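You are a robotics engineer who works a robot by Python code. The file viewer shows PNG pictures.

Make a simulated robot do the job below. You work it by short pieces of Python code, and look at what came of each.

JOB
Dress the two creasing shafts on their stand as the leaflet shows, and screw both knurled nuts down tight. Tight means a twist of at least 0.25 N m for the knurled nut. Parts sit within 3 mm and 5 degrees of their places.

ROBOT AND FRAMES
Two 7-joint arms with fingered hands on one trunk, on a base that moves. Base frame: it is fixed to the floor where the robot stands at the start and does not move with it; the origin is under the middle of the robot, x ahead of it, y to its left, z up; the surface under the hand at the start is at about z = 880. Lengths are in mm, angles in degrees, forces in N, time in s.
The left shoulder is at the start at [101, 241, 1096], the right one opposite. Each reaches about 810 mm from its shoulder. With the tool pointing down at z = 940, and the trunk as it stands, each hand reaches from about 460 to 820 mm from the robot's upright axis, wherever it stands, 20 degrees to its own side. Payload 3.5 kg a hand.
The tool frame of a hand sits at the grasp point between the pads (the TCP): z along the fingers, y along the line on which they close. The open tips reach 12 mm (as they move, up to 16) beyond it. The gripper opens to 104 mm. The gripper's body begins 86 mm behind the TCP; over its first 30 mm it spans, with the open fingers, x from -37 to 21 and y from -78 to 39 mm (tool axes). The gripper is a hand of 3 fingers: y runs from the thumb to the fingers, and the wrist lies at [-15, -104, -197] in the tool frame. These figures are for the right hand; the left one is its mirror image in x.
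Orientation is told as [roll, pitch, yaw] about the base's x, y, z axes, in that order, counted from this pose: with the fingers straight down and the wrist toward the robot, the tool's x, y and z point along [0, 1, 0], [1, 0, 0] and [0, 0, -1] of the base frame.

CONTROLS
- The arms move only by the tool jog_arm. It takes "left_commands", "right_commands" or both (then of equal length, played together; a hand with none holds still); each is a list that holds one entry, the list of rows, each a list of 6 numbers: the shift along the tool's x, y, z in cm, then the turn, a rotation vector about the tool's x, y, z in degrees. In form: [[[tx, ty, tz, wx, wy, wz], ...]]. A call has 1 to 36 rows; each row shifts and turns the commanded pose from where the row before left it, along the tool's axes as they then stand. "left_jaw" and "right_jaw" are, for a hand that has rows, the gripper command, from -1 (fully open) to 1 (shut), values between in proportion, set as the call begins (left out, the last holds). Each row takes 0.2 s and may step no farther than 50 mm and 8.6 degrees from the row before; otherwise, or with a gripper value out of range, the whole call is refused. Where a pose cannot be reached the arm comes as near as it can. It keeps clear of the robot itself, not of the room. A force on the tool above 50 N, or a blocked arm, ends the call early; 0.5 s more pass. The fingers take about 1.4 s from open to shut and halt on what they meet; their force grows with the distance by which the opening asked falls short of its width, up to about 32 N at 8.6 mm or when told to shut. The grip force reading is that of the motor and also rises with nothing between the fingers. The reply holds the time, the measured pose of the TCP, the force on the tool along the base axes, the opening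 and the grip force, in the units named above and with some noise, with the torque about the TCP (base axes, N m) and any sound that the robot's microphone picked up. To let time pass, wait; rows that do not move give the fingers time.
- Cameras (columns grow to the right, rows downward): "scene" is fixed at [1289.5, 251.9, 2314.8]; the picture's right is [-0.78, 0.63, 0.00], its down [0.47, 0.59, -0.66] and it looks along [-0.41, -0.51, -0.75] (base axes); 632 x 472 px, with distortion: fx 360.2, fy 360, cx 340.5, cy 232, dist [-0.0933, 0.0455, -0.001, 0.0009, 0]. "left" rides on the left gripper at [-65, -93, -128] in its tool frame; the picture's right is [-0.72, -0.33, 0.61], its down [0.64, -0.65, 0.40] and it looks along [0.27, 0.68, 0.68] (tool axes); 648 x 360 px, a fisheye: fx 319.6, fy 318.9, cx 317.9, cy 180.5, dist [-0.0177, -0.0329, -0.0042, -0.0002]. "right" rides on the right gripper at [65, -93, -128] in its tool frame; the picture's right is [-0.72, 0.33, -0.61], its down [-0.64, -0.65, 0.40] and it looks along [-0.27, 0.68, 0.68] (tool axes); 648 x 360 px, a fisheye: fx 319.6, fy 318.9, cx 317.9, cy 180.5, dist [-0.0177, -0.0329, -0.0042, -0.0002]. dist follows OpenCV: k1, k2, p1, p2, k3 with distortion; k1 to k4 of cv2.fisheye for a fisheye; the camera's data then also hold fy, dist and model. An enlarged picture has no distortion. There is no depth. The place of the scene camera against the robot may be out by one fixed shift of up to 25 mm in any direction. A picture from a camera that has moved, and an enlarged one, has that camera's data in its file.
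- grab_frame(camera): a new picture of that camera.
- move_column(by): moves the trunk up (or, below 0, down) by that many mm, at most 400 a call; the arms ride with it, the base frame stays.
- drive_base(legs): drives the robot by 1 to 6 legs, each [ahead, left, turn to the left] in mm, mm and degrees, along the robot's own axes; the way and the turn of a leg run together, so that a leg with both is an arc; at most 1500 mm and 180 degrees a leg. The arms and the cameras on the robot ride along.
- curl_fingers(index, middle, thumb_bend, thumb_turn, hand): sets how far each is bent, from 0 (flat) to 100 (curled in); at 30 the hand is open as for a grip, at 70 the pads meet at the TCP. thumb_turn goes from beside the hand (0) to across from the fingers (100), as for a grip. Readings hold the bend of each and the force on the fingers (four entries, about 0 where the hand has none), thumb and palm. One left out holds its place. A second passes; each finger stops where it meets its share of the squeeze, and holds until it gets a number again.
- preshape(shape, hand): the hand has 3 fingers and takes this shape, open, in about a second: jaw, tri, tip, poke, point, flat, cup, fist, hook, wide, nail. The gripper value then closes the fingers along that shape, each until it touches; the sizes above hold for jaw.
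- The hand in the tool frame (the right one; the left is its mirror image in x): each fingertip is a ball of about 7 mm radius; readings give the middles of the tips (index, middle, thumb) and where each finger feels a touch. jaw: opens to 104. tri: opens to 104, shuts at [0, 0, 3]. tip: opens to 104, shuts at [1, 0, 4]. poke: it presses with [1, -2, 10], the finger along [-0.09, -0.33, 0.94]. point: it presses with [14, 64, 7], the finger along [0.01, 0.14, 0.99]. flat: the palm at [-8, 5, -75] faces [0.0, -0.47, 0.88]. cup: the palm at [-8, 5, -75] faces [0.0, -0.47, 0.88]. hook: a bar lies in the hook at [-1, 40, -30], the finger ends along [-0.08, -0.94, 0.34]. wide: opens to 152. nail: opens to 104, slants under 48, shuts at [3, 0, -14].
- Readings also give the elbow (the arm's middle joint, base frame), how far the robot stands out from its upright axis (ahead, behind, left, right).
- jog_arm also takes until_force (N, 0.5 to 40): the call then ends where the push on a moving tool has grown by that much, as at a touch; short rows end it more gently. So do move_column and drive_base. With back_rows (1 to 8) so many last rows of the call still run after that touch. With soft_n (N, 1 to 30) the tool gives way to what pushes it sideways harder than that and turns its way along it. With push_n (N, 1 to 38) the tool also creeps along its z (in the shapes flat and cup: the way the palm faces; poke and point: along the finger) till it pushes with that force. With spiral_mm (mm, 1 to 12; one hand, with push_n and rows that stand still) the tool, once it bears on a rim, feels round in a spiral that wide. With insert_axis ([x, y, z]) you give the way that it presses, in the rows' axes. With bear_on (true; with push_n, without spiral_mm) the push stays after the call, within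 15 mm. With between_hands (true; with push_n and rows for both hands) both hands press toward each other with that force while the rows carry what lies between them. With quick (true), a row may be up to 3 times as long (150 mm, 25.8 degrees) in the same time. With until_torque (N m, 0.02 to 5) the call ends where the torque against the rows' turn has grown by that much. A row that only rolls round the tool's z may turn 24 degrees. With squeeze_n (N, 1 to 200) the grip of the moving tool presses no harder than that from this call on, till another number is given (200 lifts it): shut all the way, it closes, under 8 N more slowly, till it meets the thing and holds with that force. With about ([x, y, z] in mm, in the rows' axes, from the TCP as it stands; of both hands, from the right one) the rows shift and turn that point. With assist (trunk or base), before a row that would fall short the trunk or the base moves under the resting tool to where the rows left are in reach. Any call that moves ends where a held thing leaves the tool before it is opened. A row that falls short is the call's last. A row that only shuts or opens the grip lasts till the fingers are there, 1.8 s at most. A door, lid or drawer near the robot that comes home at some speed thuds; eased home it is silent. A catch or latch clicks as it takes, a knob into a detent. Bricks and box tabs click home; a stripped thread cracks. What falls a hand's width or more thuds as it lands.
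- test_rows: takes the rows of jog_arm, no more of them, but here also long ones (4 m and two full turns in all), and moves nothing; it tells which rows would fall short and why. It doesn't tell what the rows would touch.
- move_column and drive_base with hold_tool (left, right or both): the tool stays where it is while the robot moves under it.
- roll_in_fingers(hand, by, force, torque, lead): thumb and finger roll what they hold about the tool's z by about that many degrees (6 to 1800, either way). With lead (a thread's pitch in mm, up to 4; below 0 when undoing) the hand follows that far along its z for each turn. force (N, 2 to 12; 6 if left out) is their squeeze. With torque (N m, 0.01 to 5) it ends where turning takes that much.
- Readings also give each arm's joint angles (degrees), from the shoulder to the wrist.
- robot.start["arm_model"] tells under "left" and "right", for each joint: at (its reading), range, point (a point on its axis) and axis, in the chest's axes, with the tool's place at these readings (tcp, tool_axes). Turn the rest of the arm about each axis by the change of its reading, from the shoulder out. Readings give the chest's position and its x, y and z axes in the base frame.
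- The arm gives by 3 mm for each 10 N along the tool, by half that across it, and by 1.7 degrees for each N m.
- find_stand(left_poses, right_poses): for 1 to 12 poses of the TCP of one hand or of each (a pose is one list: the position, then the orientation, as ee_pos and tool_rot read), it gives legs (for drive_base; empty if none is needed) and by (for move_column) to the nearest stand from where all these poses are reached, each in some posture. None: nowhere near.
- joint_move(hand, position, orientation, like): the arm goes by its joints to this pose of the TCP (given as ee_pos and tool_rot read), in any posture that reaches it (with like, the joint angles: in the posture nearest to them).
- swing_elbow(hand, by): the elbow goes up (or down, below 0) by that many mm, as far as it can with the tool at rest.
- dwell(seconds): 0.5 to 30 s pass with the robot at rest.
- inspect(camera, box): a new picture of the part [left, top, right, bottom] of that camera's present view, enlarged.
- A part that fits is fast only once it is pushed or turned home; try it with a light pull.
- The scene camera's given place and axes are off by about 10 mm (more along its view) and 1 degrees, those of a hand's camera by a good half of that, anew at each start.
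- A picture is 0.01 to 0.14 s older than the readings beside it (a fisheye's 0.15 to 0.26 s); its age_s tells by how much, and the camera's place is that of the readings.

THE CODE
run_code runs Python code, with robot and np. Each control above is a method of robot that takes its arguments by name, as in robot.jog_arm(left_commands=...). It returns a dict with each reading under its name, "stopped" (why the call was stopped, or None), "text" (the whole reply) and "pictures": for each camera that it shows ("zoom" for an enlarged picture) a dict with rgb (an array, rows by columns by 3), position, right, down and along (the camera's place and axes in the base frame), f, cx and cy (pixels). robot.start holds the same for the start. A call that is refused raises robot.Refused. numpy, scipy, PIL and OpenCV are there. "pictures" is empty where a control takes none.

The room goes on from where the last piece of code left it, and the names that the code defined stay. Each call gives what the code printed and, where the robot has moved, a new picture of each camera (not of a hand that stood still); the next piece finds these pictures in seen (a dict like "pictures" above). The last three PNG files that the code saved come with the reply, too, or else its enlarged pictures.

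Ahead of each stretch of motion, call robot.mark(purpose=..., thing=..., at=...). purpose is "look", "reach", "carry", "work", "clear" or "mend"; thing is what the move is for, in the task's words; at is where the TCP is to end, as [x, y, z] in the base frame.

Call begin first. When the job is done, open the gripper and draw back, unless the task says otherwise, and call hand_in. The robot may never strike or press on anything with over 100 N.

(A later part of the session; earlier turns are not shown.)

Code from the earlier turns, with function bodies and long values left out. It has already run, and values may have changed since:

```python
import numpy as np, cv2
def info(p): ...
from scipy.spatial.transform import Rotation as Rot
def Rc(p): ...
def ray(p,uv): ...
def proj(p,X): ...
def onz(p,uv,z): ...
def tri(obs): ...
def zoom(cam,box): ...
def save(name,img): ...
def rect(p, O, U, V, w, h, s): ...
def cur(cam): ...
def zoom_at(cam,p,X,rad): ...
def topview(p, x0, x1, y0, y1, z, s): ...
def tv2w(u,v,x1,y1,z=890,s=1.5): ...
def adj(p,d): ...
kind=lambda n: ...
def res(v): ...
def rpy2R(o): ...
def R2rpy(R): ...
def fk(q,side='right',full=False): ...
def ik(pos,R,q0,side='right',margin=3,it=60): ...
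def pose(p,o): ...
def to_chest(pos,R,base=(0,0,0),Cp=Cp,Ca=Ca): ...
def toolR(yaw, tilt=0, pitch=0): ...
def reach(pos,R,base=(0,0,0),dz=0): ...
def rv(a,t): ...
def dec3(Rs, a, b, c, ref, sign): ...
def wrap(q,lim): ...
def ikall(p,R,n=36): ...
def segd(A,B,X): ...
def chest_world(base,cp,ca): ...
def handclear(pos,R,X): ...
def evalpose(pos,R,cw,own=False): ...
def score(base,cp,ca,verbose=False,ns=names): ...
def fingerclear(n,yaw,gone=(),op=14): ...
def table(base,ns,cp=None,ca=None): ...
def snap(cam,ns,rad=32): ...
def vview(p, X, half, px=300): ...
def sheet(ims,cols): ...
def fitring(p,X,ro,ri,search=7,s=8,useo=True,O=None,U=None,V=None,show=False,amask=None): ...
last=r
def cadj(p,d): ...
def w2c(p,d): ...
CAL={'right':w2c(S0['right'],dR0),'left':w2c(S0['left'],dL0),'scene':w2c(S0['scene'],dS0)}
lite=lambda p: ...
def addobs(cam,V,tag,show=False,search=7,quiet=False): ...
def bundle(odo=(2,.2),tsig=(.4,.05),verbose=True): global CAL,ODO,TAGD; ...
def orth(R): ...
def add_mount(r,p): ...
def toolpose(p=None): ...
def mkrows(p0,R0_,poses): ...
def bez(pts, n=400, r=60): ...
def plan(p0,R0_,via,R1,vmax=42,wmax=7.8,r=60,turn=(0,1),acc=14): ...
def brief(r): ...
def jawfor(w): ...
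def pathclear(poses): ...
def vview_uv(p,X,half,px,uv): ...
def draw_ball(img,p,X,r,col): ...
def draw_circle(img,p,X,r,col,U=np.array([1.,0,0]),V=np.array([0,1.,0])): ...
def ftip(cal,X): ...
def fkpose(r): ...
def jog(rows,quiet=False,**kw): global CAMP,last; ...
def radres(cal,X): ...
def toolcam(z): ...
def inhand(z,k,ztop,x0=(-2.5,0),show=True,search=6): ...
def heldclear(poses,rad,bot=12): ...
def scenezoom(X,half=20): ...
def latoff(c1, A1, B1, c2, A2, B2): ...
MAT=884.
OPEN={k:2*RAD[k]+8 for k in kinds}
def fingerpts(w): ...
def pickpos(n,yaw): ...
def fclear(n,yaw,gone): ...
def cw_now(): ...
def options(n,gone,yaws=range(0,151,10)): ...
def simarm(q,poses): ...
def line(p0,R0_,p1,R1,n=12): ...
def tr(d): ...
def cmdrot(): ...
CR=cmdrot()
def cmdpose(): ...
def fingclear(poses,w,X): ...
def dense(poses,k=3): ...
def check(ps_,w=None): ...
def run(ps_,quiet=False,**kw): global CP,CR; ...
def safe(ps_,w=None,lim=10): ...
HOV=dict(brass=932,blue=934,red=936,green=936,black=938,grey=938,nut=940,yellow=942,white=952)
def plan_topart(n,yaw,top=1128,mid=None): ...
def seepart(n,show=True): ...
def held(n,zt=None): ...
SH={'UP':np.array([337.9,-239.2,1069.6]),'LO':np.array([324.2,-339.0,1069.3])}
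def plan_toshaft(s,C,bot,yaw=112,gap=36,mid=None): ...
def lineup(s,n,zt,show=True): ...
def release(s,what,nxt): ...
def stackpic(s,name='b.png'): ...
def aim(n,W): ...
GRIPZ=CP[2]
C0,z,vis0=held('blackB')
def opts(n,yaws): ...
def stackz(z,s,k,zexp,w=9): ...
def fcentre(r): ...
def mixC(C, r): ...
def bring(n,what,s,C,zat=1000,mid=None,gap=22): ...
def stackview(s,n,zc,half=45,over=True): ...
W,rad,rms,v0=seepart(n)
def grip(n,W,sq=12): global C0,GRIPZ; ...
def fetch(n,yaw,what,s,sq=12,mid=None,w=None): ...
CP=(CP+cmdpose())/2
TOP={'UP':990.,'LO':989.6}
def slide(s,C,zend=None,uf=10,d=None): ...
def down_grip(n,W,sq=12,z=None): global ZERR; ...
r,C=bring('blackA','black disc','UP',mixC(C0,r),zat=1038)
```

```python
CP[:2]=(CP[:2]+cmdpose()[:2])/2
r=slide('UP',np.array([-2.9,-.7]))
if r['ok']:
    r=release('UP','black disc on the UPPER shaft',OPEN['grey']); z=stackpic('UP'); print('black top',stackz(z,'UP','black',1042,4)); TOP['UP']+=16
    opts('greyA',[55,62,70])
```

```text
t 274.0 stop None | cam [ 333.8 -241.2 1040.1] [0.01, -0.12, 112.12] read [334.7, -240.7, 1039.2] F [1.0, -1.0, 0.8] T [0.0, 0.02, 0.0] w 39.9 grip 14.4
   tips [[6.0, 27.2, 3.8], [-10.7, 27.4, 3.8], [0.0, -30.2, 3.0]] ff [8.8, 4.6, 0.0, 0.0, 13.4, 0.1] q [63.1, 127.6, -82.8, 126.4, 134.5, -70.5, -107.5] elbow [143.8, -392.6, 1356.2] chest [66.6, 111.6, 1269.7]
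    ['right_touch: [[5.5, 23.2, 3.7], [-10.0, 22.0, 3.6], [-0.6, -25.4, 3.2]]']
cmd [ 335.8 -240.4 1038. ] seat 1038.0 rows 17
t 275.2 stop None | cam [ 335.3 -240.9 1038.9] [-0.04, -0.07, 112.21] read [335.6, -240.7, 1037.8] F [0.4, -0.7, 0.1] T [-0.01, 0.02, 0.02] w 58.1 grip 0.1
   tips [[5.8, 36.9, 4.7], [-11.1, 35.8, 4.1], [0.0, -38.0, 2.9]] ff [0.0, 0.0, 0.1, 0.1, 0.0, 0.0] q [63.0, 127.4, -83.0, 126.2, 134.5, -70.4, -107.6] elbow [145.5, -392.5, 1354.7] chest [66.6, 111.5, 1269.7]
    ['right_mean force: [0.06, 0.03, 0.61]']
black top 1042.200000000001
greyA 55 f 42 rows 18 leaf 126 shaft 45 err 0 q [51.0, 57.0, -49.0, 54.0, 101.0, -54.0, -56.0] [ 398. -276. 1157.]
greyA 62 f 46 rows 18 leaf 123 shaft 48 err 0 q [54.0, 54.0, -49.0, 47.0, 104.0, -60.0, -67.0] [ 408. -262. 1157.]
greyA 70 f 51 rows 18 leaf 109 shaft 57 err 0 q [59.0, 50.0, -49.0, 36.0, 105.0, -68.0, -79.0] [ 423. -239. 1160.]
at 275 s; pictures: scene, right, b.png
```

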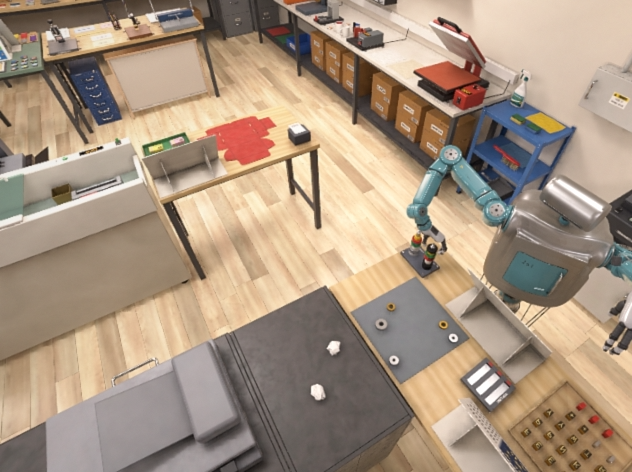

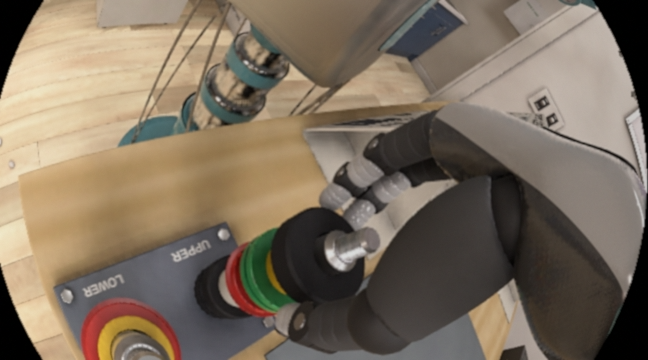

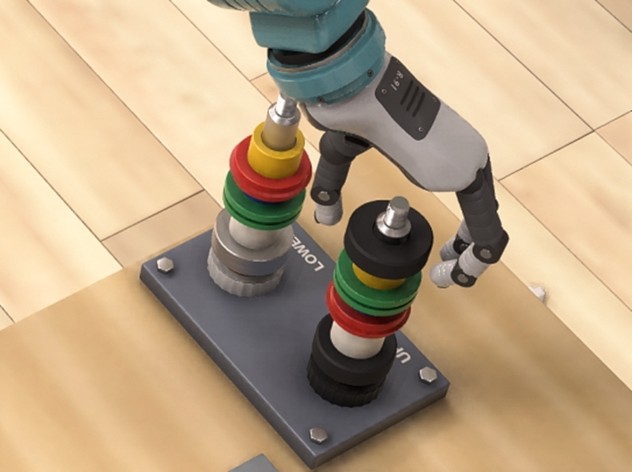

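```python
r=fetch('greyA',68,'grey disc','LO',sq=14)
r,C=bring('greyA','grey disc','LO',mixC(C0,r),zat=1038); print(fcentre(r),cmdpose())
```

```text
{'n': 16, 'arm_leaf': 126, 'arm_shaft': 63, 'ikerr': 0, 'jm': 16, 'hand_leaf': 127, 'fing_shaft': 16} [ 414. -264. 1174.] every row is in reach
t 278.9 stop None | cam [ 714.  -154.6  939.5] [-0.13, -0.02, 67.93] read [715.3, -153.5, 938.6] F [-0.2, -0.3, 0.0] T [-0.02, 0.01, -0.01] w 58.4 grip 0.0
   tips [[5.8, 36.9, 4.7], [-11.1, 35.8, 4.1], [-0.2, -37.0, 4.0]] ff [0.0, 0.1, 0.1, 0.1, 0.0, 0.0] q [58.3, 55.8, -48.6, 47.9, 103.2, -67.7, -69.1] elbow [411.4, -266.2, 1176.4] chest [65.5, 111.0, 1270.2]
greyA in tool [-4. -1. 38.] rad [10.57 25.42] 0.05 world [ 719.5 -155.4] vs map [ 1.8 -0.1]
t 281.0 stop None | cam [ 714.6 -153.7  899. ] [-0.11, 0.02, 68.0] read [716.6, -153.8, 899.5] F [-0.4, -0.1, -0.5] T [-0.01, 0.0, 0.02] w 58.4 grip 0.0
   tips [[5.8, 36.9, 4.7], [-11.1, 35.8, 4.1], [-0.2, -37.0, 4.0]] ff [0.0, 0.0, 0.1, 0.0, 0.0, 0.0] q [56.7, 51.1, -47.7, 39.7, 103.3, -66.0, -75.4] elbow [418.6, -249.6, 1158.1] chest [65.5, 111.0, 1270.2]
z error 0.6
t 282.8 stop None | cam [ 715.  -153.8  898.8] [-0.12, 0.07, 68.01] read [716.9, -154.1, 899.4] F [0.3, 0.5, 0.0] T [-0.02, 0.04, -0.02] w 39.3 grip 14.1
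   tips [[6.6, 24.4, 3.6], [-12.6, 25.3, 3.7], [-0.5, -32.2, 2.7]] ff [8.8, 4.6, 0.0, 0.0, 13.2, 0.0] q [56.9, 50.9, -47.7, 39.4, 103.2, -66.1, -75.6] elbow [419.2, -245.3, 1157.0] chest [65.5, 111.1, 1270.2]
    ['right_mean force: [-0.45, 0.2, 0.11]', 'right_touch: [[5.9, 20.3, 4.4], [-10.0, 20.1, 5.0], [-1.1, -27.4, 3.4]]']
held [-3.67 -3.05 -2.  ] [10.65 25.64] 0.05
by fingers [-4.3  -2.98]
{'n': 17, 'arm_leaf': 116, 'arm_shaft': 56, 'ikerr': 0, 'jm': 10, 'hand_leaf': 188, 'fing_shaft': 20} [ 118. -372. 1401.] every row is in reach
t 286.6 stop None | cam [ 317.3 -338.3 1102.5] [0.16, -0.28, 112.02] read [318.7, -338.1, 1100.9] F [-0.2, 0.1, -2.4] T [-0.02, 0.02, 0.0] w 38.5 grip 13.7
   tips [[6.6, 24.4, 3.6], [-12.6, 25.3, 3.7], [-0.5, -32.2, 2.7]] ff [8.5, 4.6, 0.0, 0.0, 12.8, 0.0] q [59.6, 136.0, -78.4, 109.9, 141.9, -88.8, -123.8] elbow [112.8, -376.0, 1388.2] chest [65.6, 110.9, 1270.4]
    ['right_touch: [[6.1, 19.0, 4.4], [-10.2, 19.8, 4.4], [-1.3, -28.0, 2.5]]']
held [-4.63 -3.52 -2.  ] [10.94 25.05] 0.13
cmd [ 319.9 -337.4 1103.1] mix before [-3.5  -3.26  0.  ] now [-4.36 -3.86  0.  ]
[-4.30441172 -2.97745012] [ 318.83245915 -337.62663475 1102.33333333]
at 287 s; pictures: scene, right, c.png, a.png
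```

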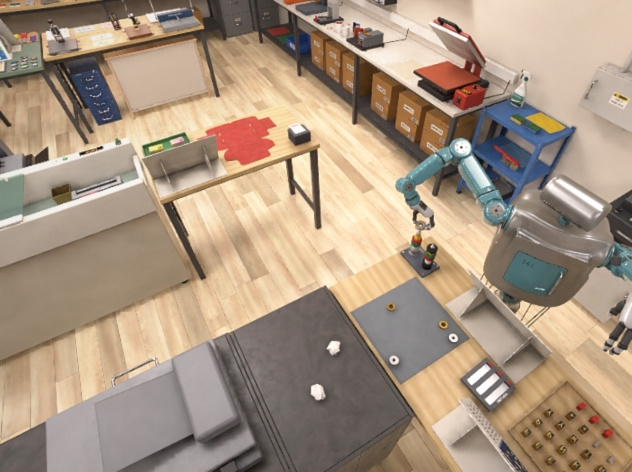

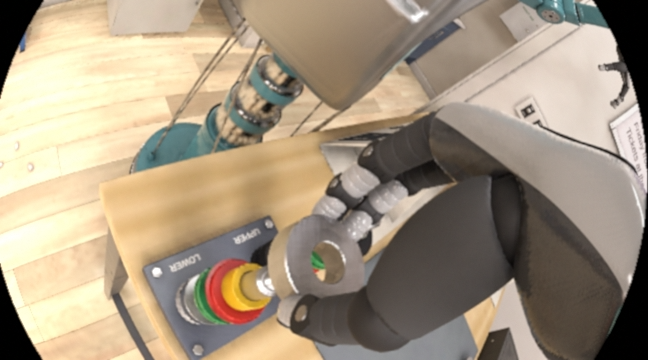

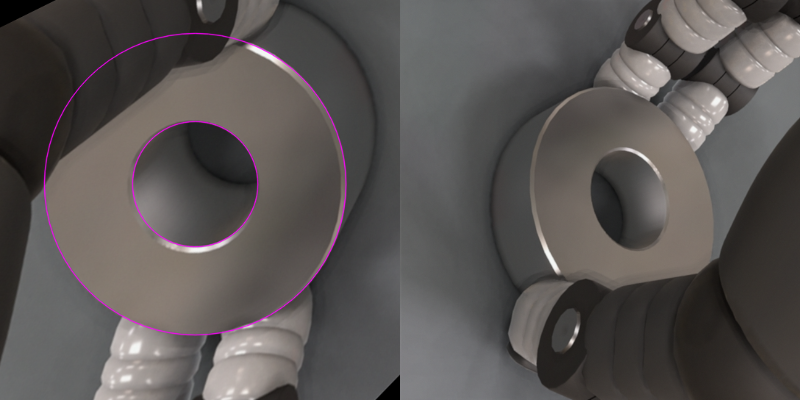

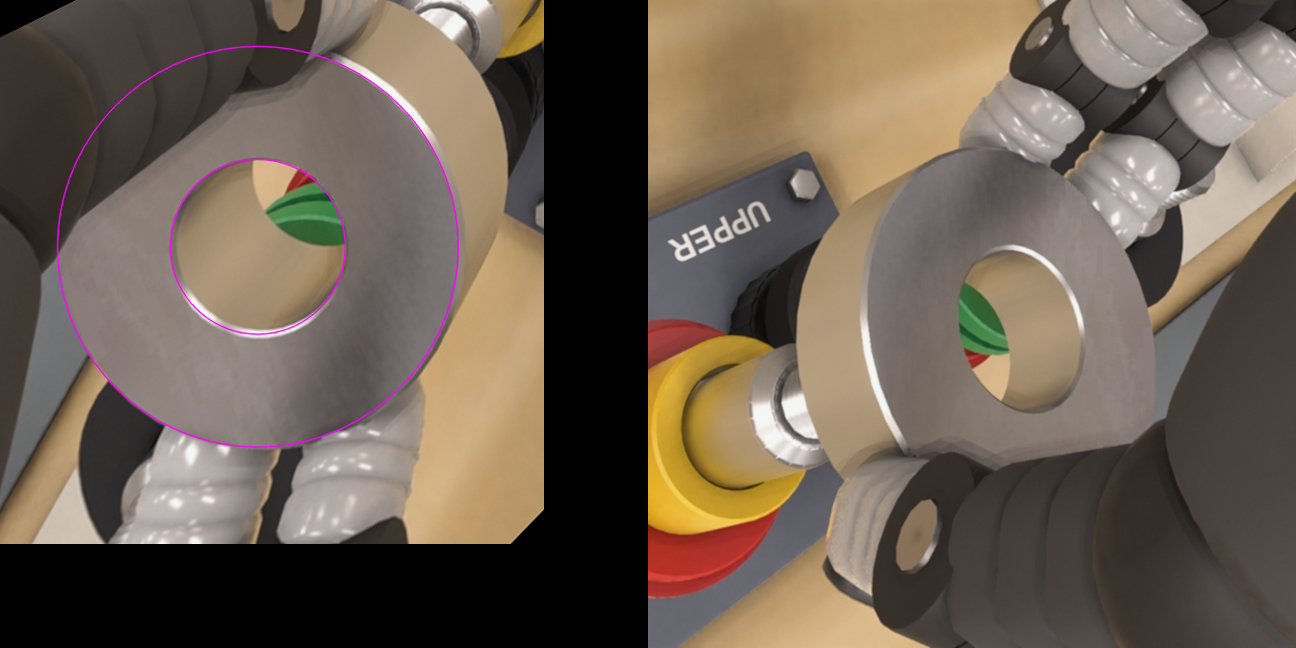

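```python
CP=(CP+cmdpose())/2
r=slide('LO',np.array([-3.9,-3.4]))
if r['ok']:
    r=release('LO','grey disc on the LOWER shaft',57); z=stackpic('LO'); print('grey top',stackz(z,'LO','grey',1042,4)); TOP['LO']+=16
    opts('brassB',[110,120,130,140]); opts('brassA',[70,85,100,112]); opts('nutB',[100,110,120,130]); opts('nutA',[10,25,35])
```

```text
t 290.1 stop None | cam [ 318.7 -336.7 1042.3] [-0.08, -0.1, 111.9] read [319.2, -336.8, 1041.2] F [-0.5, -1.0, 5.5] T [0.0, 0.0, -0.03] w 38.6 grip 14.5
   tips [[6.5, 24.1, 4.3], [-10.1, 24.7, 3.6], [1.4, -32.1, 3.5]] ff [9.3, 4.9, 0.0, 0.1, 14.0, 0.0] q [61.7, 131.0, -88.5, 109.8, 137.3, -80.4, -126.5] elbow [129.0, -389.0, 1366.6] chest [65.3, 111.1, 1270.5]
    ['right_touch: [[5.1, 19.9, 3.8], [-9.2, 20.5, 4.1], [-0.9, -27.8, 2.3]]']
cmd [ 319.5 -337.4 1037.6] seat 1037.6 rows 16
t 291.7 stop None | cam [ 318.7 -336.7 1042.4] [-0.04, -0.07, 111.92] read [319.2, -336.8, 1041.2] F [0.5, -0.2, 0.2] T [-0.03, -0.04, -0.02] w 57.8 grip 0.1
   tips [[5.9, 35.3, 3.8], [-11.1, 35.3, 3.5], [-0.2, -39.6, 3.0]] ff [0.1, 0.0, 0.1, 0.0, 0.0, 0.0] q [61.7, 131.1, -88.5, 109.8, 137.3, -80.4, -126.4] elbow [129.0, -389.0, 1366.6] chest [65.5, 111.0, 1270.4]
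    ['right_mean force: [-0.16, -0.11, 0.7]']
grey top 1043.6000000000013
brassB 110 f 10 rows 18 leaf 48 shaft 19 err 0 q [40.0, 57.0, -50.0, 99.0, 96.0, -66.0, -64.0] [ 373. -286. 1131.]
brassB 120 f 15 rows 18 leaf 48 shaft 14 err 0 q [42.0, 54.0, -51.0, 94.0, 98.0, -73.0, -74.0] [ 383. -272. 1127.]
brassB 130 f 22 rows 18 leaf 43 shaft 13 err 0 q [45.0, 51.0, -51.0, 90.0, 98.0, -81.0, -83.0] [ 391. -256. 1122.]
brassB 140 f 28 rows 18 leaf 37 shaft 16 err 0 q [47.0, 48.0, -52.0, 86.0, 97.0, -88.0, -91.0] [ 400. -239. 1119.]
brassA 70 f 99 rows 17 leaf 172 shaft 65 err 0 q [39.0, 75.0, -53.0, 74.0, 120.0, -52.0, -72.0] [ 344. -344. 1194.]
brassA 85 f 99 rows 17 leaf 161 shaft 56 err 0 q [43.0, 69.0, -51.0, 64.0, 118.0, -67.0, -87.0] [ 362. -324. 1178.]
brassA 100 f 99 rows 17 leaf 145 shaft 53 err 0 q [49.0, 62.0, -50.0, 53.0, 113.0, -81.0, -101.0] [ 384. -296. 1165.]
brassA 112 f 99 rows 17 leaf 129 shaft 49 err 0 q [54.0, 56.0, -49.0, 43.0, 106.0, -92.0, -112.0] [ 404. -269. 1161.]
nutB 100 f 16 rows 20 leaf 35 shaft -2 err 0 q [42.0, 46.0, -49.0, 96.0, 83.0, -65.0, -47.0] [ 389. -238. 1103.]
nutB 110 f 20 rows 20 leaf 32 shaft 8 err 0 q [45.0, 44.0, -50.0, 91.0, 88.0, -71.0, -59.0] [ 397. -225. 1105.]
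nutB 120 f 24 rows 20 leaf 31 shaft 20 err 0 q [48.0, 41.0, -51.0, 86.0, 91.0, -77.0, -70.0] [ 406. -209. 1106.]
nutB 130 f 30 rows 20 leaf 29 shaft 34 err 0 q [50.0, 38.0, -52.0, 81.0, 92.0, -83.0, -79.0] [ 414. -192. 1107.]
nutA 10 f 99 rows 24 leaf 44 shaft 39 err 0 q [57.0, 31.0, -41.0, 52.0, 35.0, -54.0, 24.0] [ 434. -149. 1121.]
nutA 25 f 99 rows 23 leaf 49 shaft 53 err 0 q [59.0, 32.0, -44.0, 47.0, 52.0, -49.0, 0.0] [ 439. -156. 1132.]
nutA 35 f 99 rows 22 leaf 46 shaft 58 err 0 q [62.0, 32.0, -45.0, 40.0, 64.0, -49.0, -19.0] [ 444. -149. 1141.]
at 292 s; pictures: scene, right, b.png
```

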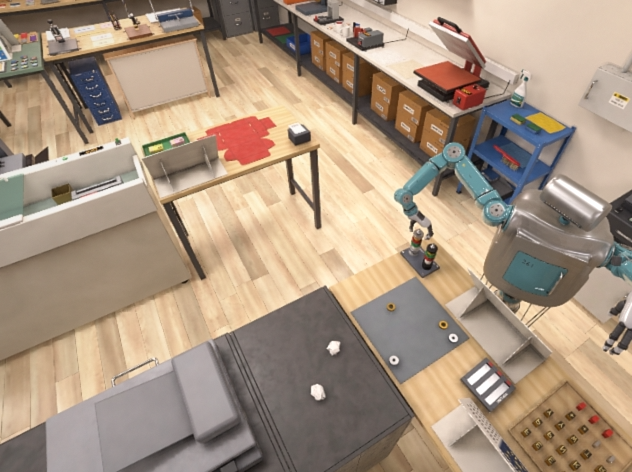

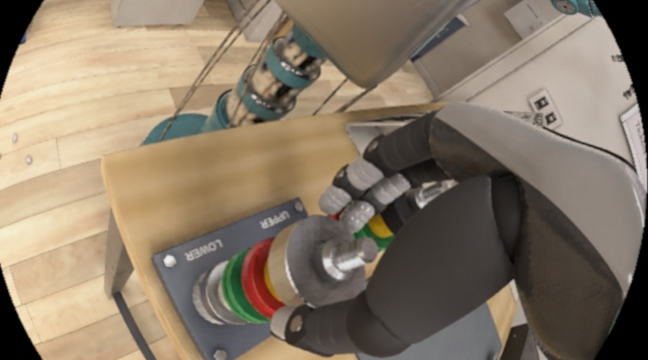

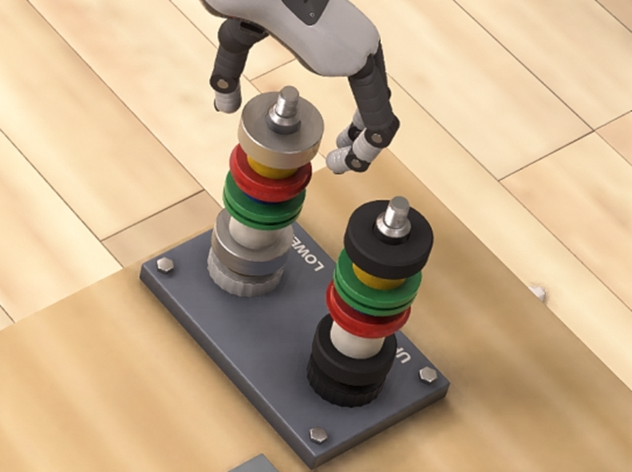

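```python
save('a.png',sheet([stackview('UP',8,1015,60),stackview('LO',8,1015,60)],2))
def simseq(swing):
    global CP,CR
    cp,cr=CP.copy(),CR.copy(); q=np.array(last['right_joint angles'],float); out=[]
    try:
        for i,(n,y,s) in enumerate([('brassA',85,'UP'),('brassB',130,'LO'),('nutB',115,'UP'),('nutA',25,'LO')]):
            ps_=plan_topart(n,y); o=simarm(q,ps_); q=o[-1][0]; CP,CR=ps_[-1]
            if i==0 and swing:
                C_,Rw=cw_now(); al,W_=ikall(Rw.T@(CP-C_),Rw.T@CR,360); al=al[(al[:,11]==-1)&(al[:,12]==-1)]
                Ez=(al[:,8:11]@Rw.T+C_); ok=np.abs(al[:,:7]-q).max(1)<60; al=al[ok]; Ez=Ez[ok]; q=al[np.abs(Ez[:,2]-o[-1][1][2]-swing).argmin(),:7]
            ps2=line(CP,CR,pickpos(n,y),CR,2); CP=ps2[-1][0]; ps3=plan_toshaft(s,np.array([-3,0]),13,gap=22); ps4=line(*ps3[-1],ps3[-1][0]-[0,0,45],ps3[-1][1],3)
            o2=simarm(q,ps2+ps3+ps4); q=o2[-1][0]; CP,CR=ps4[-1]; oo=o+o2
            out.append(f"{n}: leaf {min(a[2][0] for a in oo):.0f} shaft {min(a[2][1] for a in oo):.0f} jm {min(a[4] for a in oo):.0f}")
    finally: CP,CR=cp,cr
    print(swing,out,q.round())
for sw in (0,30,45,60): simseq(sw)
```

```text
0 ['brassA: leaf 161 shaft 56 jm 11', 'brassB: leaf 111 shaft -4 jm 9', 'nutB: leaf 83 shaft 0 jm 1', 'nutA: leaf 134 shaft 66 jm 1'] [ -65.   47.   83.  109.  116. -114. -102.]
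30 ['brassA: leaf 164 shaft 69 jm 11', 'brassB: leaf 122 shaft 67 jm 13', 'nutB: leaf 101 shaft 67 jm 13', 'nutA: leaf 65 shaft 94 jm 14'] [  79.  131.  -89.  109.  130.  -93. -117.]
45 ['brassA: leaf 164 shaft 69 jm 11', 'brassB: leaf 125 shaft 99 jm 1', 'nutB: leaf 106 shaft 105 jm 2', 'nutA: leaf 74 shaft 119 jm 1'] [ 105.  132.  -95.  109.  120. -108. -106.]
60 ['brassA: leaf 164 shaft 69 jm 11', 'brassB: leaf 125 shaft 107 jm 1', 'nutB: leaf 106 shaft 105 jm 2', 'nutA: leaf 74 shaft 119 jm 1'] [ 105.  132.  -95.  109.  120. -108. -106.]
at 292 s; pictures: a.png
```

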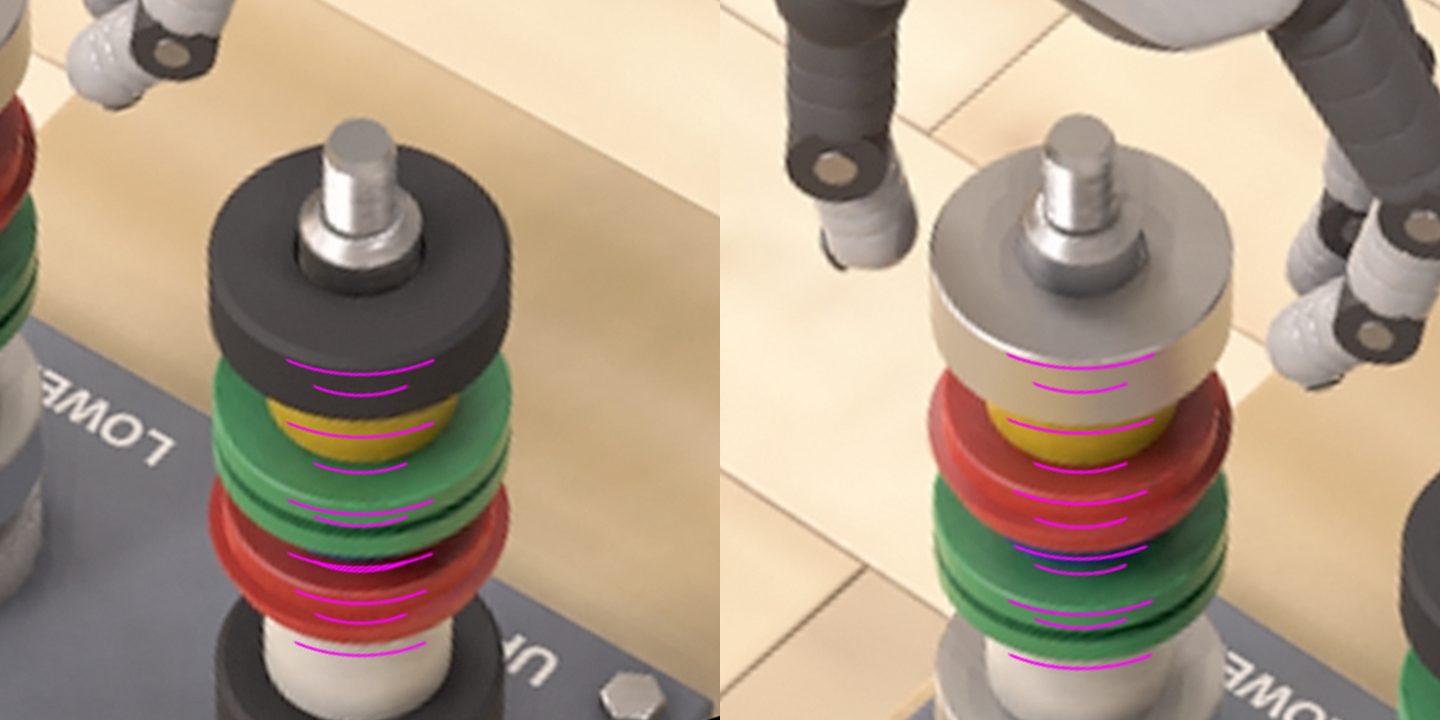

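```python
n='brassA'; ps_=plan_topart(n,85,top=1120); safe(ps_,57,lim=25)
robot.mark(purpose='reach',thing='top brass washer for the UPPER shaft',at=pickpos(n,85).round().tolist())
r=run(ps_); assert not r['stopped']
r=robot.swing_elbow(hand='right',by=32); last=r; CAMP=cur('right'); print(r['stopped'],r['right_elbow'],r['right_joint angles'],r['right_ee_pos'],r['right_tool_rot'],r['text'].split('\n')[-1])
print(cmdpose(),CP,R2rpy(cmdrot()).round(2))
W,rad,rms,v0=seepart(n); save('c.png',v0)
```

```text
{'n': 15, 'arm_leaf': 167, 'arm_shaft': 71, 'ikerr': 0, 'jm': 12, 'hand_leaf': 184, 'fing_shaft': 12} [ 359. -333. 1197.] every row is in reach
t 295.1 stop None | cam [ 621.4 -191.7  934.1] [-0.12, 0.01, 85.14] read [622.5, -190.6, 931.5] F [-0.4, -0.2, 0.4] T [0.0, 0.05, -0.01] w 57.8 grip 0.1
   tips [[5.9, 35.3, 3.8], [-11.1, 35.3, 3.5], [0.0, -37.3, 3.0]] ff [0.0, 0.0, 0.0, 0.0, 0.0, 0.1] q [47.1, 72.5, -53.6, 68.2, 119.4, -67.8, -83.4] elbow [360.7, -333.5, 1198.2] chest [65.9, 111.3, 1272.4]
None [367.2, -332.1, 1227.2] [68.7, 74.9, -84.5, 68.2, 131.0, -62.0, -87.8] [622.3, -190.5, 931.6] [-0.1, 0.1, 85.2] chest axes: [[0.9262, 0.3685, -0.0804], [-0.3697, 0.9292, 0.0], [0.0747, 0.0297, 0.9968]]
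Traceback (most recent call last):
  File "code82", line 5, in <module>
    print(cmdpose(),CP,R2rpy(cmdrot()).round(2))
                             ~~~~~~^^
  File "code39", line 23, in cmdrot
    d=np.full(3,dd); a,ok=tr(d); d[ax]+=sg*L; b,ok2=tr(d); v.append((b-a)/(sg*L*10)); assert ok and ok2
                                                                                             ^^^^^^^^^^
AssertionError
at 297 s; pictures: scene, right
```

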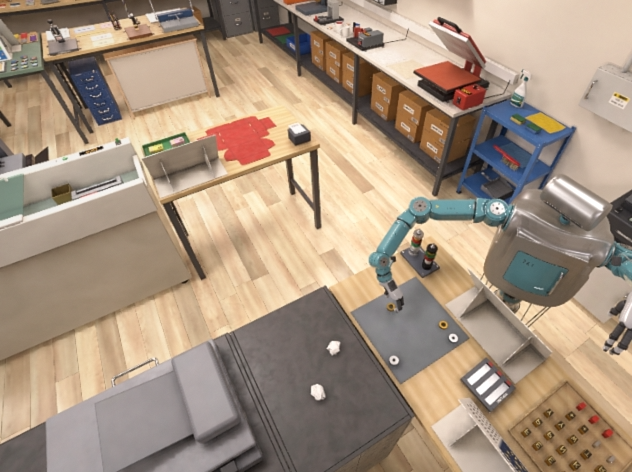

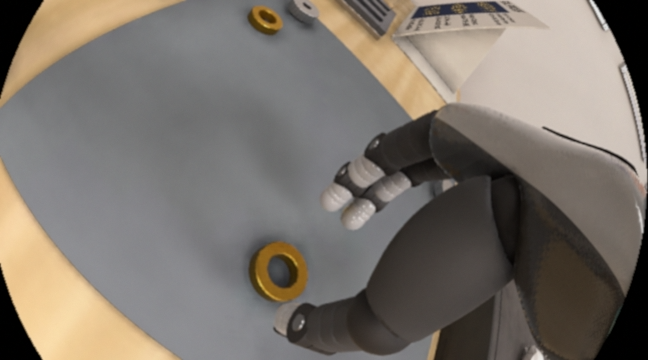

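```python
def cmdrot(sg=-1):
    cols=[]
    for ax,s_,L in ((0,sg,18),(2,-1,18)):
        v=[]
        for dd in (0,.033,.067):
            d=np.full(3,dd); a,ok=tr(d); d[ax]+=s_*L; b,ok2=tr(d); v.append((b-a)/(s_*L*10))
        cols.append(np.mean(v,0))
    return orth(np.c_[cols[0],np.cross(cols[1],cols[0]),cols[1]])
Rn=cmdrot(1); print(R2rpy(Rn).round(2),R2rpy(CR).round(2)); pn=cmdpose(); print(pn,CP)
assert np.degrees(Rot.from_matrix(Rn@CR.T).magnitude())<.6
CP=pn; CR=orth(Rn+CR)
W,rad,rms,v0=seepart('brassA')
r=grip('brassA',W)
r,C=bring('brassA','top brass washer','UP',mixC(C0,r),zat=1052); print(fcentre(r),cmdpose())
```

```text
[ 0.    0.   85.04] [ 0.  0. 85.]
[ 621.83106899 -189.49003023  931.76666667] [ 621.87238255 -190.53597212  932.        ]
brassA in tool [-1.2 -1.5 37.8] rad [10.53 18.14] 0.05 world [ 622.9 -191.1] vs map [-0.7  1. ]
t 298.5 stop None | cam [ 621.4 -192.6  898.5] [-0.05, 0.09, 85.13] read [622.7, -190.7, 896.7] F [0.5, 0.3, 0.1] T [0.03, -0.01, 0.05] w 44.6 grip 0.0
   tips [[5.8, 29.2, 4.5], [-11.8, 29.0, 3.7], [-0.1, -30.2, 3.1]] ff [0.0, 0.0, 0.0, 0.1, 0.0, 0.1] q [64.0, 71.6, -84.0, 63.3, 133.5, -59.9, -92.6] elbow [373.6, -325.0, 1211.7] chest [65.9, 111.3, 1272.8]
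z error 0.4
t 300.1 stop None | cam [ 621.2 -192.4  898.7] [-0.08, 0.09, 85.12] read [622.6, -190.5, 896.9] F [-0.6, 0.1, -0.4] T [0.01, 0.02, 0.0] w 29.0 grip 11.9
   tips [[5.9, 20.1, 2.9], [-11.5, 21.4, 4.6], [-0.3, -23.0, 3.1]] ff [6.8, 4.4, 0.1, 0.1, 9.9, 0.0] q [64.0, 71.6, -84.0, 63.4, 133.5, -59.9, -92.6] elbow [373.6, -325.0, 1211.7] chest [65.8, 111.4, 1272.9]
    ['right_mean force: [0.02, 0.2, 0.24]', 'right_touch: [[3.9, 16.4, 4.5], [-8.2, 16.5, 4.6], [-0.3, -16.9, 2.7]]']
held [-2.25 -0.07  2.6 ] [10.68 18.43] 0.05
by fingers [-4.38 -0.42]
{'n': 14, 'arm_leaf': 167, 'arm_shaft': 94, 'ikerr': 0, 'jm': 18, 'hand_leaf': 132, 'fing_shaft': 18} [ 118. -400. 1309.] every row is in reach
t 303.2 stop None | cam [ 333.5 -243.9 1103.2] [0.25, -0.04, 111.9] read [336.1, -241.8, 1101.5] F [-0.1, -0.4, 0.2] T [-0.01, -0.01, 0.02] w 28.5 grip 11.3
   tips [[5.9, 20.1, 2.9], [-11.5, 21.4, 4.6], [-0.3, -23.0, 3.1]] ff [6.5, 4.3, 0.1, 0.0, 9.8, 0.0] q [85.5, 128.2, -80.2, 126.0, 133.0, -90.4, -92.1] elbow [116.9, -400.7, 1300.9] chest [65.9, 110.8, 1273.5]
    ['right_touch: [[4.4, 16.3, 3.6], [-9.5, 15.9, 4.2], [-0.5, -17.7, 2.6]]']
held [-2.18 -1.32  2.6 ] [10.62 18.28] 0.06
cmd [ 336.6 -240.9 1102. ] mix before [-2.34  0.04  0.  ] now [-2.75 -0.6   0.  ]
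[-4.38143799 -0.41693931] [ 336.47609812 -241.86077471 1102.2       ]
at 303 s; pictures: scene, right, c.png, a.png
```

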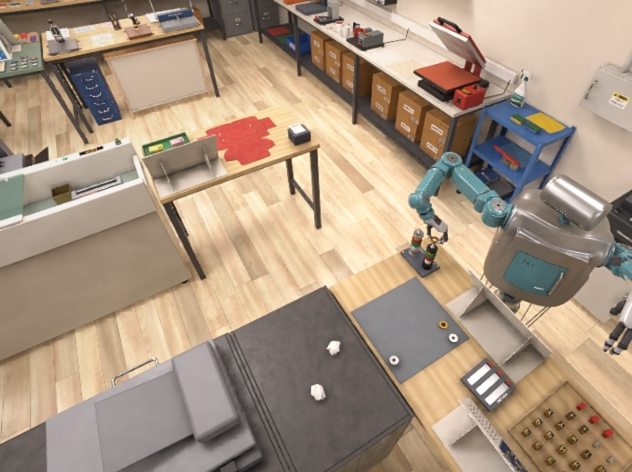

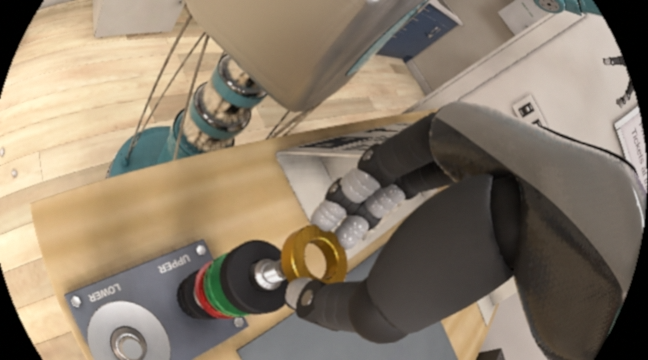

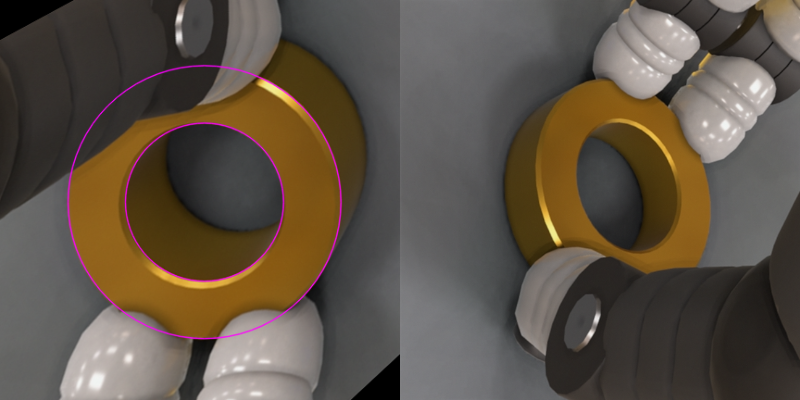

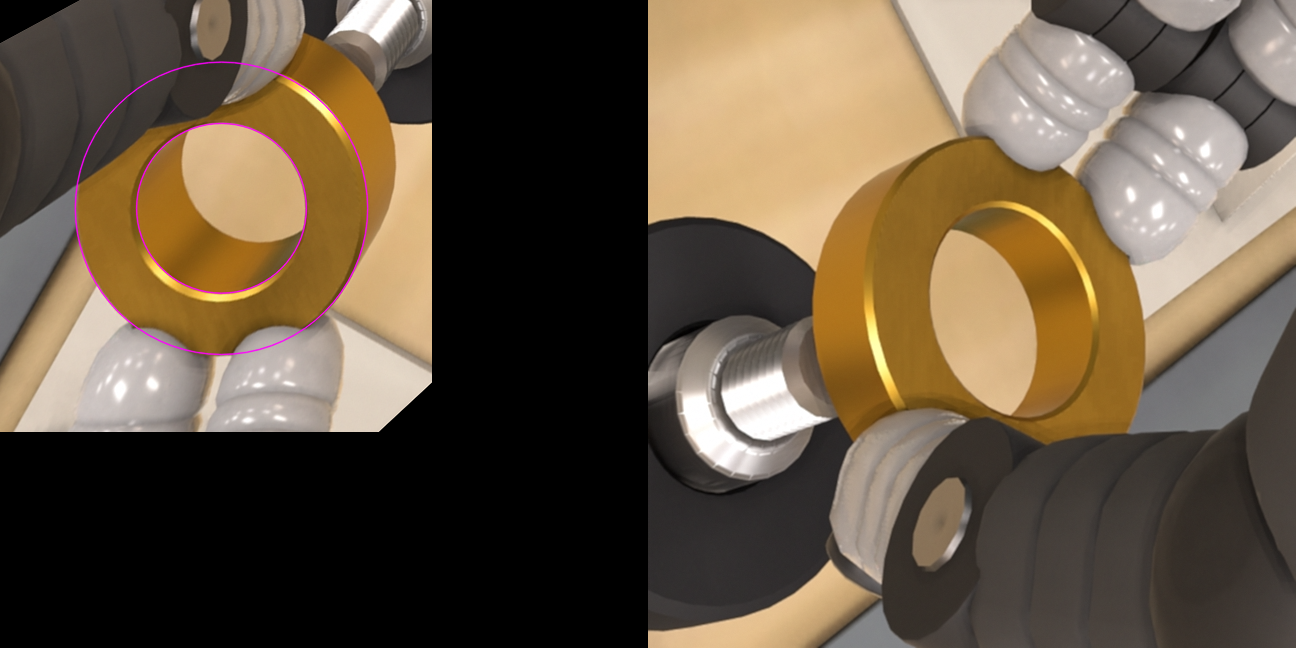

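```python
CP[:2]=(CP[:2]+cmdpose()[:2])/2
r=slide('UP',np.array([-2.5,-.5]),zend=TOP['UP']+GRIPZ-MAT+1)
if r['ok']:
    r=release('UP','top brass washer on the UPPER shaft',OPEN['brass']+2); z=stackpic('UP'); print('brass top',stackz(z,'UP','brass',1052,4)); TOP['UP']+=10
    opts('brassB',[120,130,140])
    zz=zoom('right',[280,205,380,305]); save('a.png',zz['rgb'])
```

```text
t 305.8 stop None | cam [ 337.  -240.9 1055.8] [0.34, -0.0, 111.85] read [336.3, -240.8, 1055.4] F [-0.1, -0.2, 1.0] T [-0.01, -0.01, -0.02] w 29.2 grip 8.5
   tips [[6.6, 21.3, 4.4], [-11.5, 21.4, 4.6], [0.7, -22.9, 3.1]] ff [4.6, 3.2, 0.1, 0.0, 7.2, 0.1] q [84.5, 126.9, -89.6, 126.3, 127.7, -82.9, -96.4] elbow [125.8, -406.0, 1297.4] chest [65.8, 111.0, 1273.6]
    ['right_touch: [[3.8, 15.1, 3.8], [-8.5, 16.2, 4.4], [-0.7, -18.0, 3.5]]']
cmd [ 336.3 -240.5 1053.6] seat 1053.6 rows 12
t 307.0 stop None | cam [ 337.2 -240.9 1056. ] [0.31, 0.0, 111.84] read [336.5, -240.8, 1055.5] F [0.3, 0.5, -0.2] T [0.01, 0.03, 0.02] w 44.7 grip 0.0
   tips [[5.6, 30.4, 4.4], [-11.0, 29.5, 4.1], [0.3, -31.1, 2.8]] ff [0.0, 0.0, 0.0, 0.0, 0.0, 0.0] q [84.5, 127.0, -89.6, 126.3, 127.7, -82.9, -96.4] elbow [125.8, -406.0, 1297.4] chest [65.8, 110.9, 1273.6]
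    ['right_mean force: [-0.14, -0.11, 0.08]']
brass top 1052.000000000001
brassB 120 f 15 rows 16 leaf 24 shaft 73 err 0 q [65.0, 59.0, -83.0, 94.0, 111.0, -59.0, -78.0] [ 409. -276. 1187.]
brassB 130 f 22 rows 16 leaf 23 shaft 72 err 0 q [66.0, 56.0, -83.0, 90.0, 113.0, -66.0, -87.0] [ 417. -261. 1183.]
brassB 140 f 28 rows 16 leaf 23 shaft 72 err 0 q [66.0, 53.0, -83.0, 86.0, 113.0, -74.0, -95.0] [ 425. -245. 1179.]
at 307 s; pictures: scene, right, b.png, a.png
```

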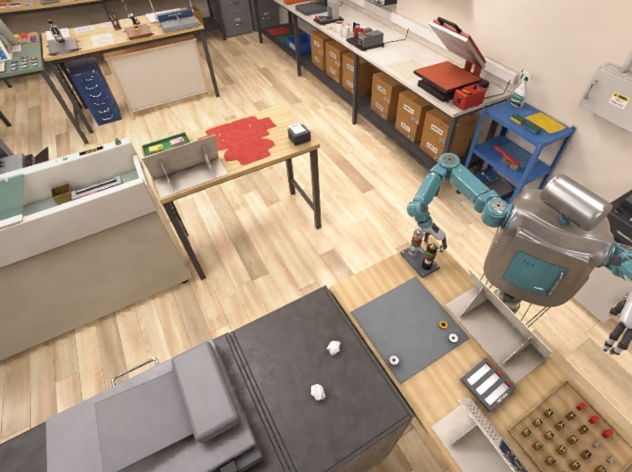

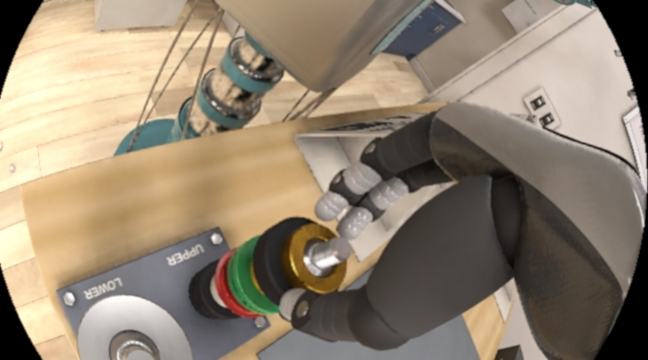

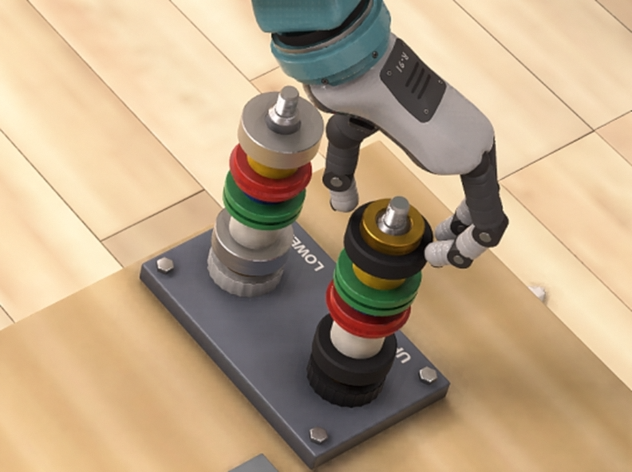

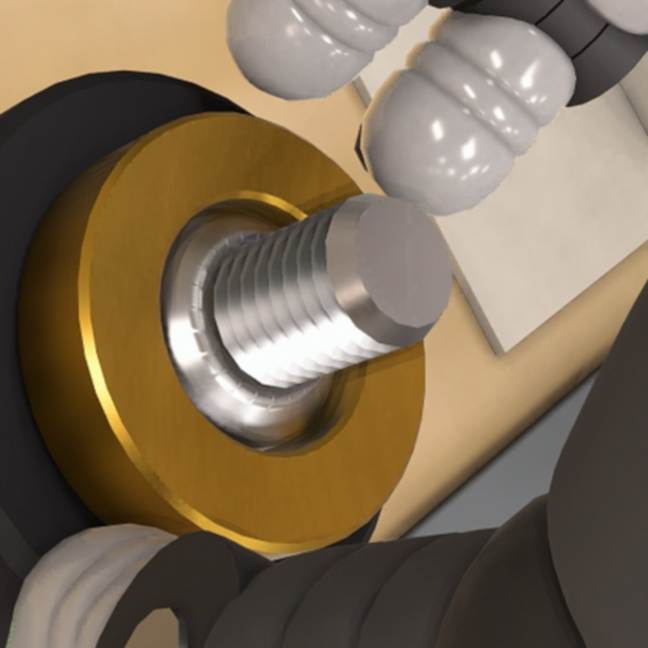

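```python
ZTH=zz
def plan_topart(n,yaw,top=1120,mid=None):
    g=pickpos(n,yaw); h=np.r_[g[:2],HOV[kind(n)]]; d=(h if mid is None else mid)[:2]-CP[:2]; L=np.linalg.norm(d)
    via=[np.r_[CP[:2],top],np.r_[CP[:2]+d/L*min(95,L*.55),top]]+([] if mid is None else [mid])+[h+[0,0,45],h]
    return plan(CP,CR,via,toolR(yaw),r=[30]+[80]*(len(via)-3)+[45],turn=(.22,.9))
r=fetch('brassB',128,'top brass washer','LO',sq=12,mid=np.array([485,-110,1055.]))
r,C=bring('brassB','top brass washer','LO',mixC(C0,r),zat=1052,mid=np.array([490,-110,1060.])); print(fcentre(r),cmdpose())
```

```text
{'n': 14, 'arm_leaf': 124, 'arm_shaft': 86, 'ikerr': 0, 'jm': 17, 'hand_leaf': 54, 'fing_shaft': 10} [ 416. -272. 1200.] every row is in reach
t 310.2 stop None | cam [505.9  14.5 933.2] [-0.0, 0.01, 127.84] read [507.3, 15.8, 933.2] F [0.0, 0.3, 0.6] T [0.0, 0.0, 0.02] w 44.8 grip 0.1
   tips [[5.6, 30.4, 4.4], [-11.0, 29.5, 4.1], [0.3, -31.1, 2.8]] ff [0.0, 0.0, 0.1, 0.0, 0.0, 0.0] q [68.8, 59.3, -81.3, 94.8, 113.2, -68.1, -81.6] elbow [414.2, -272.5, 1199.4] chest [66.6, 110.9, 1271.4]
brassB in tool [-1.7 -4.1 38. ] rad [10.3  17.82] 0.04 world [509.8  13.1] vs map [ 2.4 -2.7]
t 312.2 stop None | cam [505.5  13.8 898.4] [-0.07, -0.06, 127.92] read [505.3, 13.3, 897.3] F [0.1, -0.2, -0.4] T [-0.01, 0.0, -0.04] w 44.8 grip 0.1
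   tips [[5.6, 30.4, 4.4], [-11.0, 29.5, 4.1], [0.3, -31.1, 2.8]] ff [0.0, 0.0, 0.0, 0.0, 0.0, 0.0] q [64.9, 57.4, -81.7, 91.3, 112.1, -65.5, -85.0] elbow [417.0, -265.0, 1183.0] chest [66.5, 110.9, 1271.4]
z error 0.6
t 313.7 stop None | cam [505.6  13.7 898.5] [-0.09, -0.04, 127.88] read [505.4, 13.2, 897.5] F [-0.5, 0.3, 0.0] T [-0.03, 0.01, 0.0] w 29.1 grip 8.4
   tips [[6.5, 19.9, 3.1], [-10.3, 22.5, 4.0], [0.1, -22.9, 2.8]] ff [3.8, 2.9, 0.1, 0.1, 6.7, 0.1] q [64.9, 57.4, -81.7, 91.3, 112.1, -65.5, -85.0] elbow [417.0, -265.0, 1183.0] chest [66.5, 110.9, 1271.4]
    ['right_mean force: [-0.2, 0.23, 0.09]', 'right_touch: [[4.0, 15.8, 3.7], [-9.5, 17.9, 3.3], [-0.3, -17.3, 4.1]]']
held [-4.62 -0.85  2.6 ] [10.55 18.3 ] 0.05
by fingers [-5.22 -0.23]
{'n': 17, 'arm_leaf': 124, 'arm_shaft': 73, 'ikerr': 0, 'jm': 13, 'hand_leaf': 44, 'fing_shaft': 17} [  95. -395. 1309.] every row is in reach
t 316.5 stop stopped in row 12 (right hand): the held thing left the tool; the commanded pose is now the measured one | cam [ 403.4 -189.2 1115.5] [-0.51, 0.1, 116.05] read [408.1, -188.3, 1111.3] F [0.5, -0.6, 0.4] T [0.02, 0.03, 0.01] w 13.5 grip 0.1
   tips [[6.2, 13.1, 4.4], [-10.7, 13.6, 3.9], [0.6, -14.5, 3.1]] ff [0.0, 0.0, 0.0, 0.0, 0.0, 0.1] q [82.0, 109.7, -72.6, 120.2, 133.0, -87.5, -83.2] elbow [215.3, -402.9, 1293.5] chest [68.2, 111.2, 1271.3]
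    ['heard: thud', 'stopped in row 12 (right hand): the held thing left the tool; the commanded pose is now the measured one']
Traceback (most recent call last):
  File "code85", line 7, in <module>
    r,C=bring('brassB','top brass washer','LO',mixC(C0,r),zat=1052,mid=np.array([490,-110,1060.])); print(fcentre(r),cmdpose())
        ~~~~~^^^^^^^^^^^^^^^^^^^^^^^^^^^^^^^^^^^^^^^^^^^^^^^^^^^^^^^^^^^^^^^^^^^^^^^^^^^^^^^^^^^^^
  File "code51", line 29, in bring
    safe(ps_); r=run(ps_); assert not r['stopped'] and r['right_finger_force']>5
                                  ^^^^^^^^^^^^^^^^^^^^^^^^^^^^^^^^^^^^^^^^^^^^^^
AssertionError
at 317 s; pictures: scene, right, c.png
```

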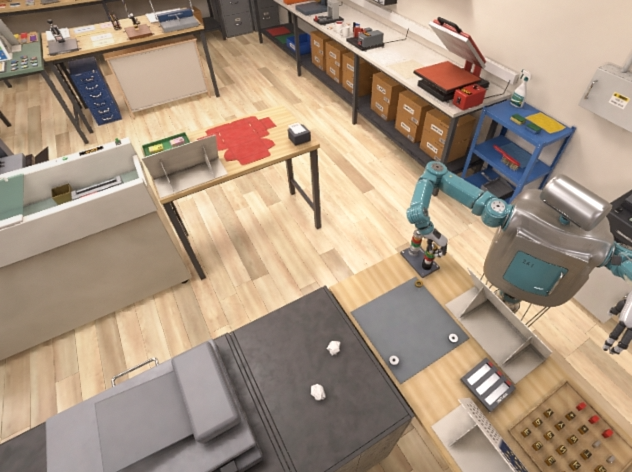

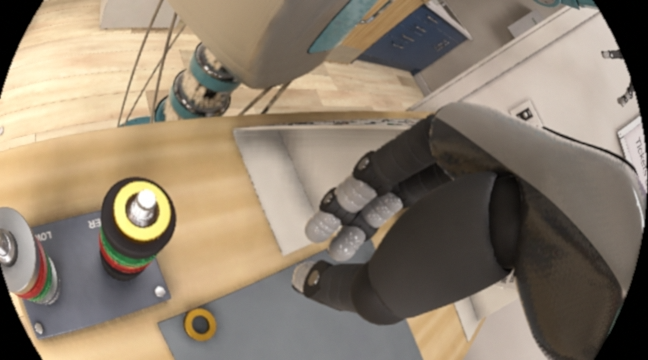

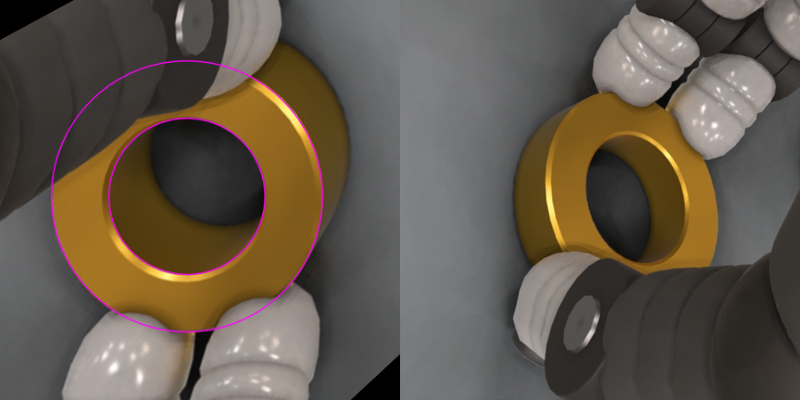

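```python
Rn=cmdrot(-1); pn=None; CR=Rn; CP=cmdpose(); print(CP,R2rpy(CR).round(2))
pc=cadj(CAMP,CAL['right']); X=onz(pc,[[200,324]],894.5)[0]; print(X)
z=zoom_at('right',pc,X,30); C1,rad,rms,v1=fitring(cadj(z,CAL['right']),X,18,10.5,show=True); print(C1,rad,rms)
zs_=scenezoom(X,12); C2,rad,rms,v2=fitring(cadj(zs_,CAL['scene']),X,18,10.5,search=9,show=True); print(C2,rad,rms)
za=zoom('scene',[345,215,485,385])
save('a.png',sheet([z['rgb'],v1,v2],3)); save('b.png',za['rgb'])
```

```text
[ 407.58386608 -189.82996664 1113.35606564] [ -0.58   0.14 116.14]
[ 433.9662878  -199.04728291  894.5       ]
[ 435.62237831 -198.63245138  894.5       ] [10.6558681  18.07174898] 0.07463057230013703
[ 435.77679987 -199.25488922  894.5       ] [10.39889606 18.04730423] 0.0974595946715322
at 317 s; pictures: scene, a.png, b.png
```

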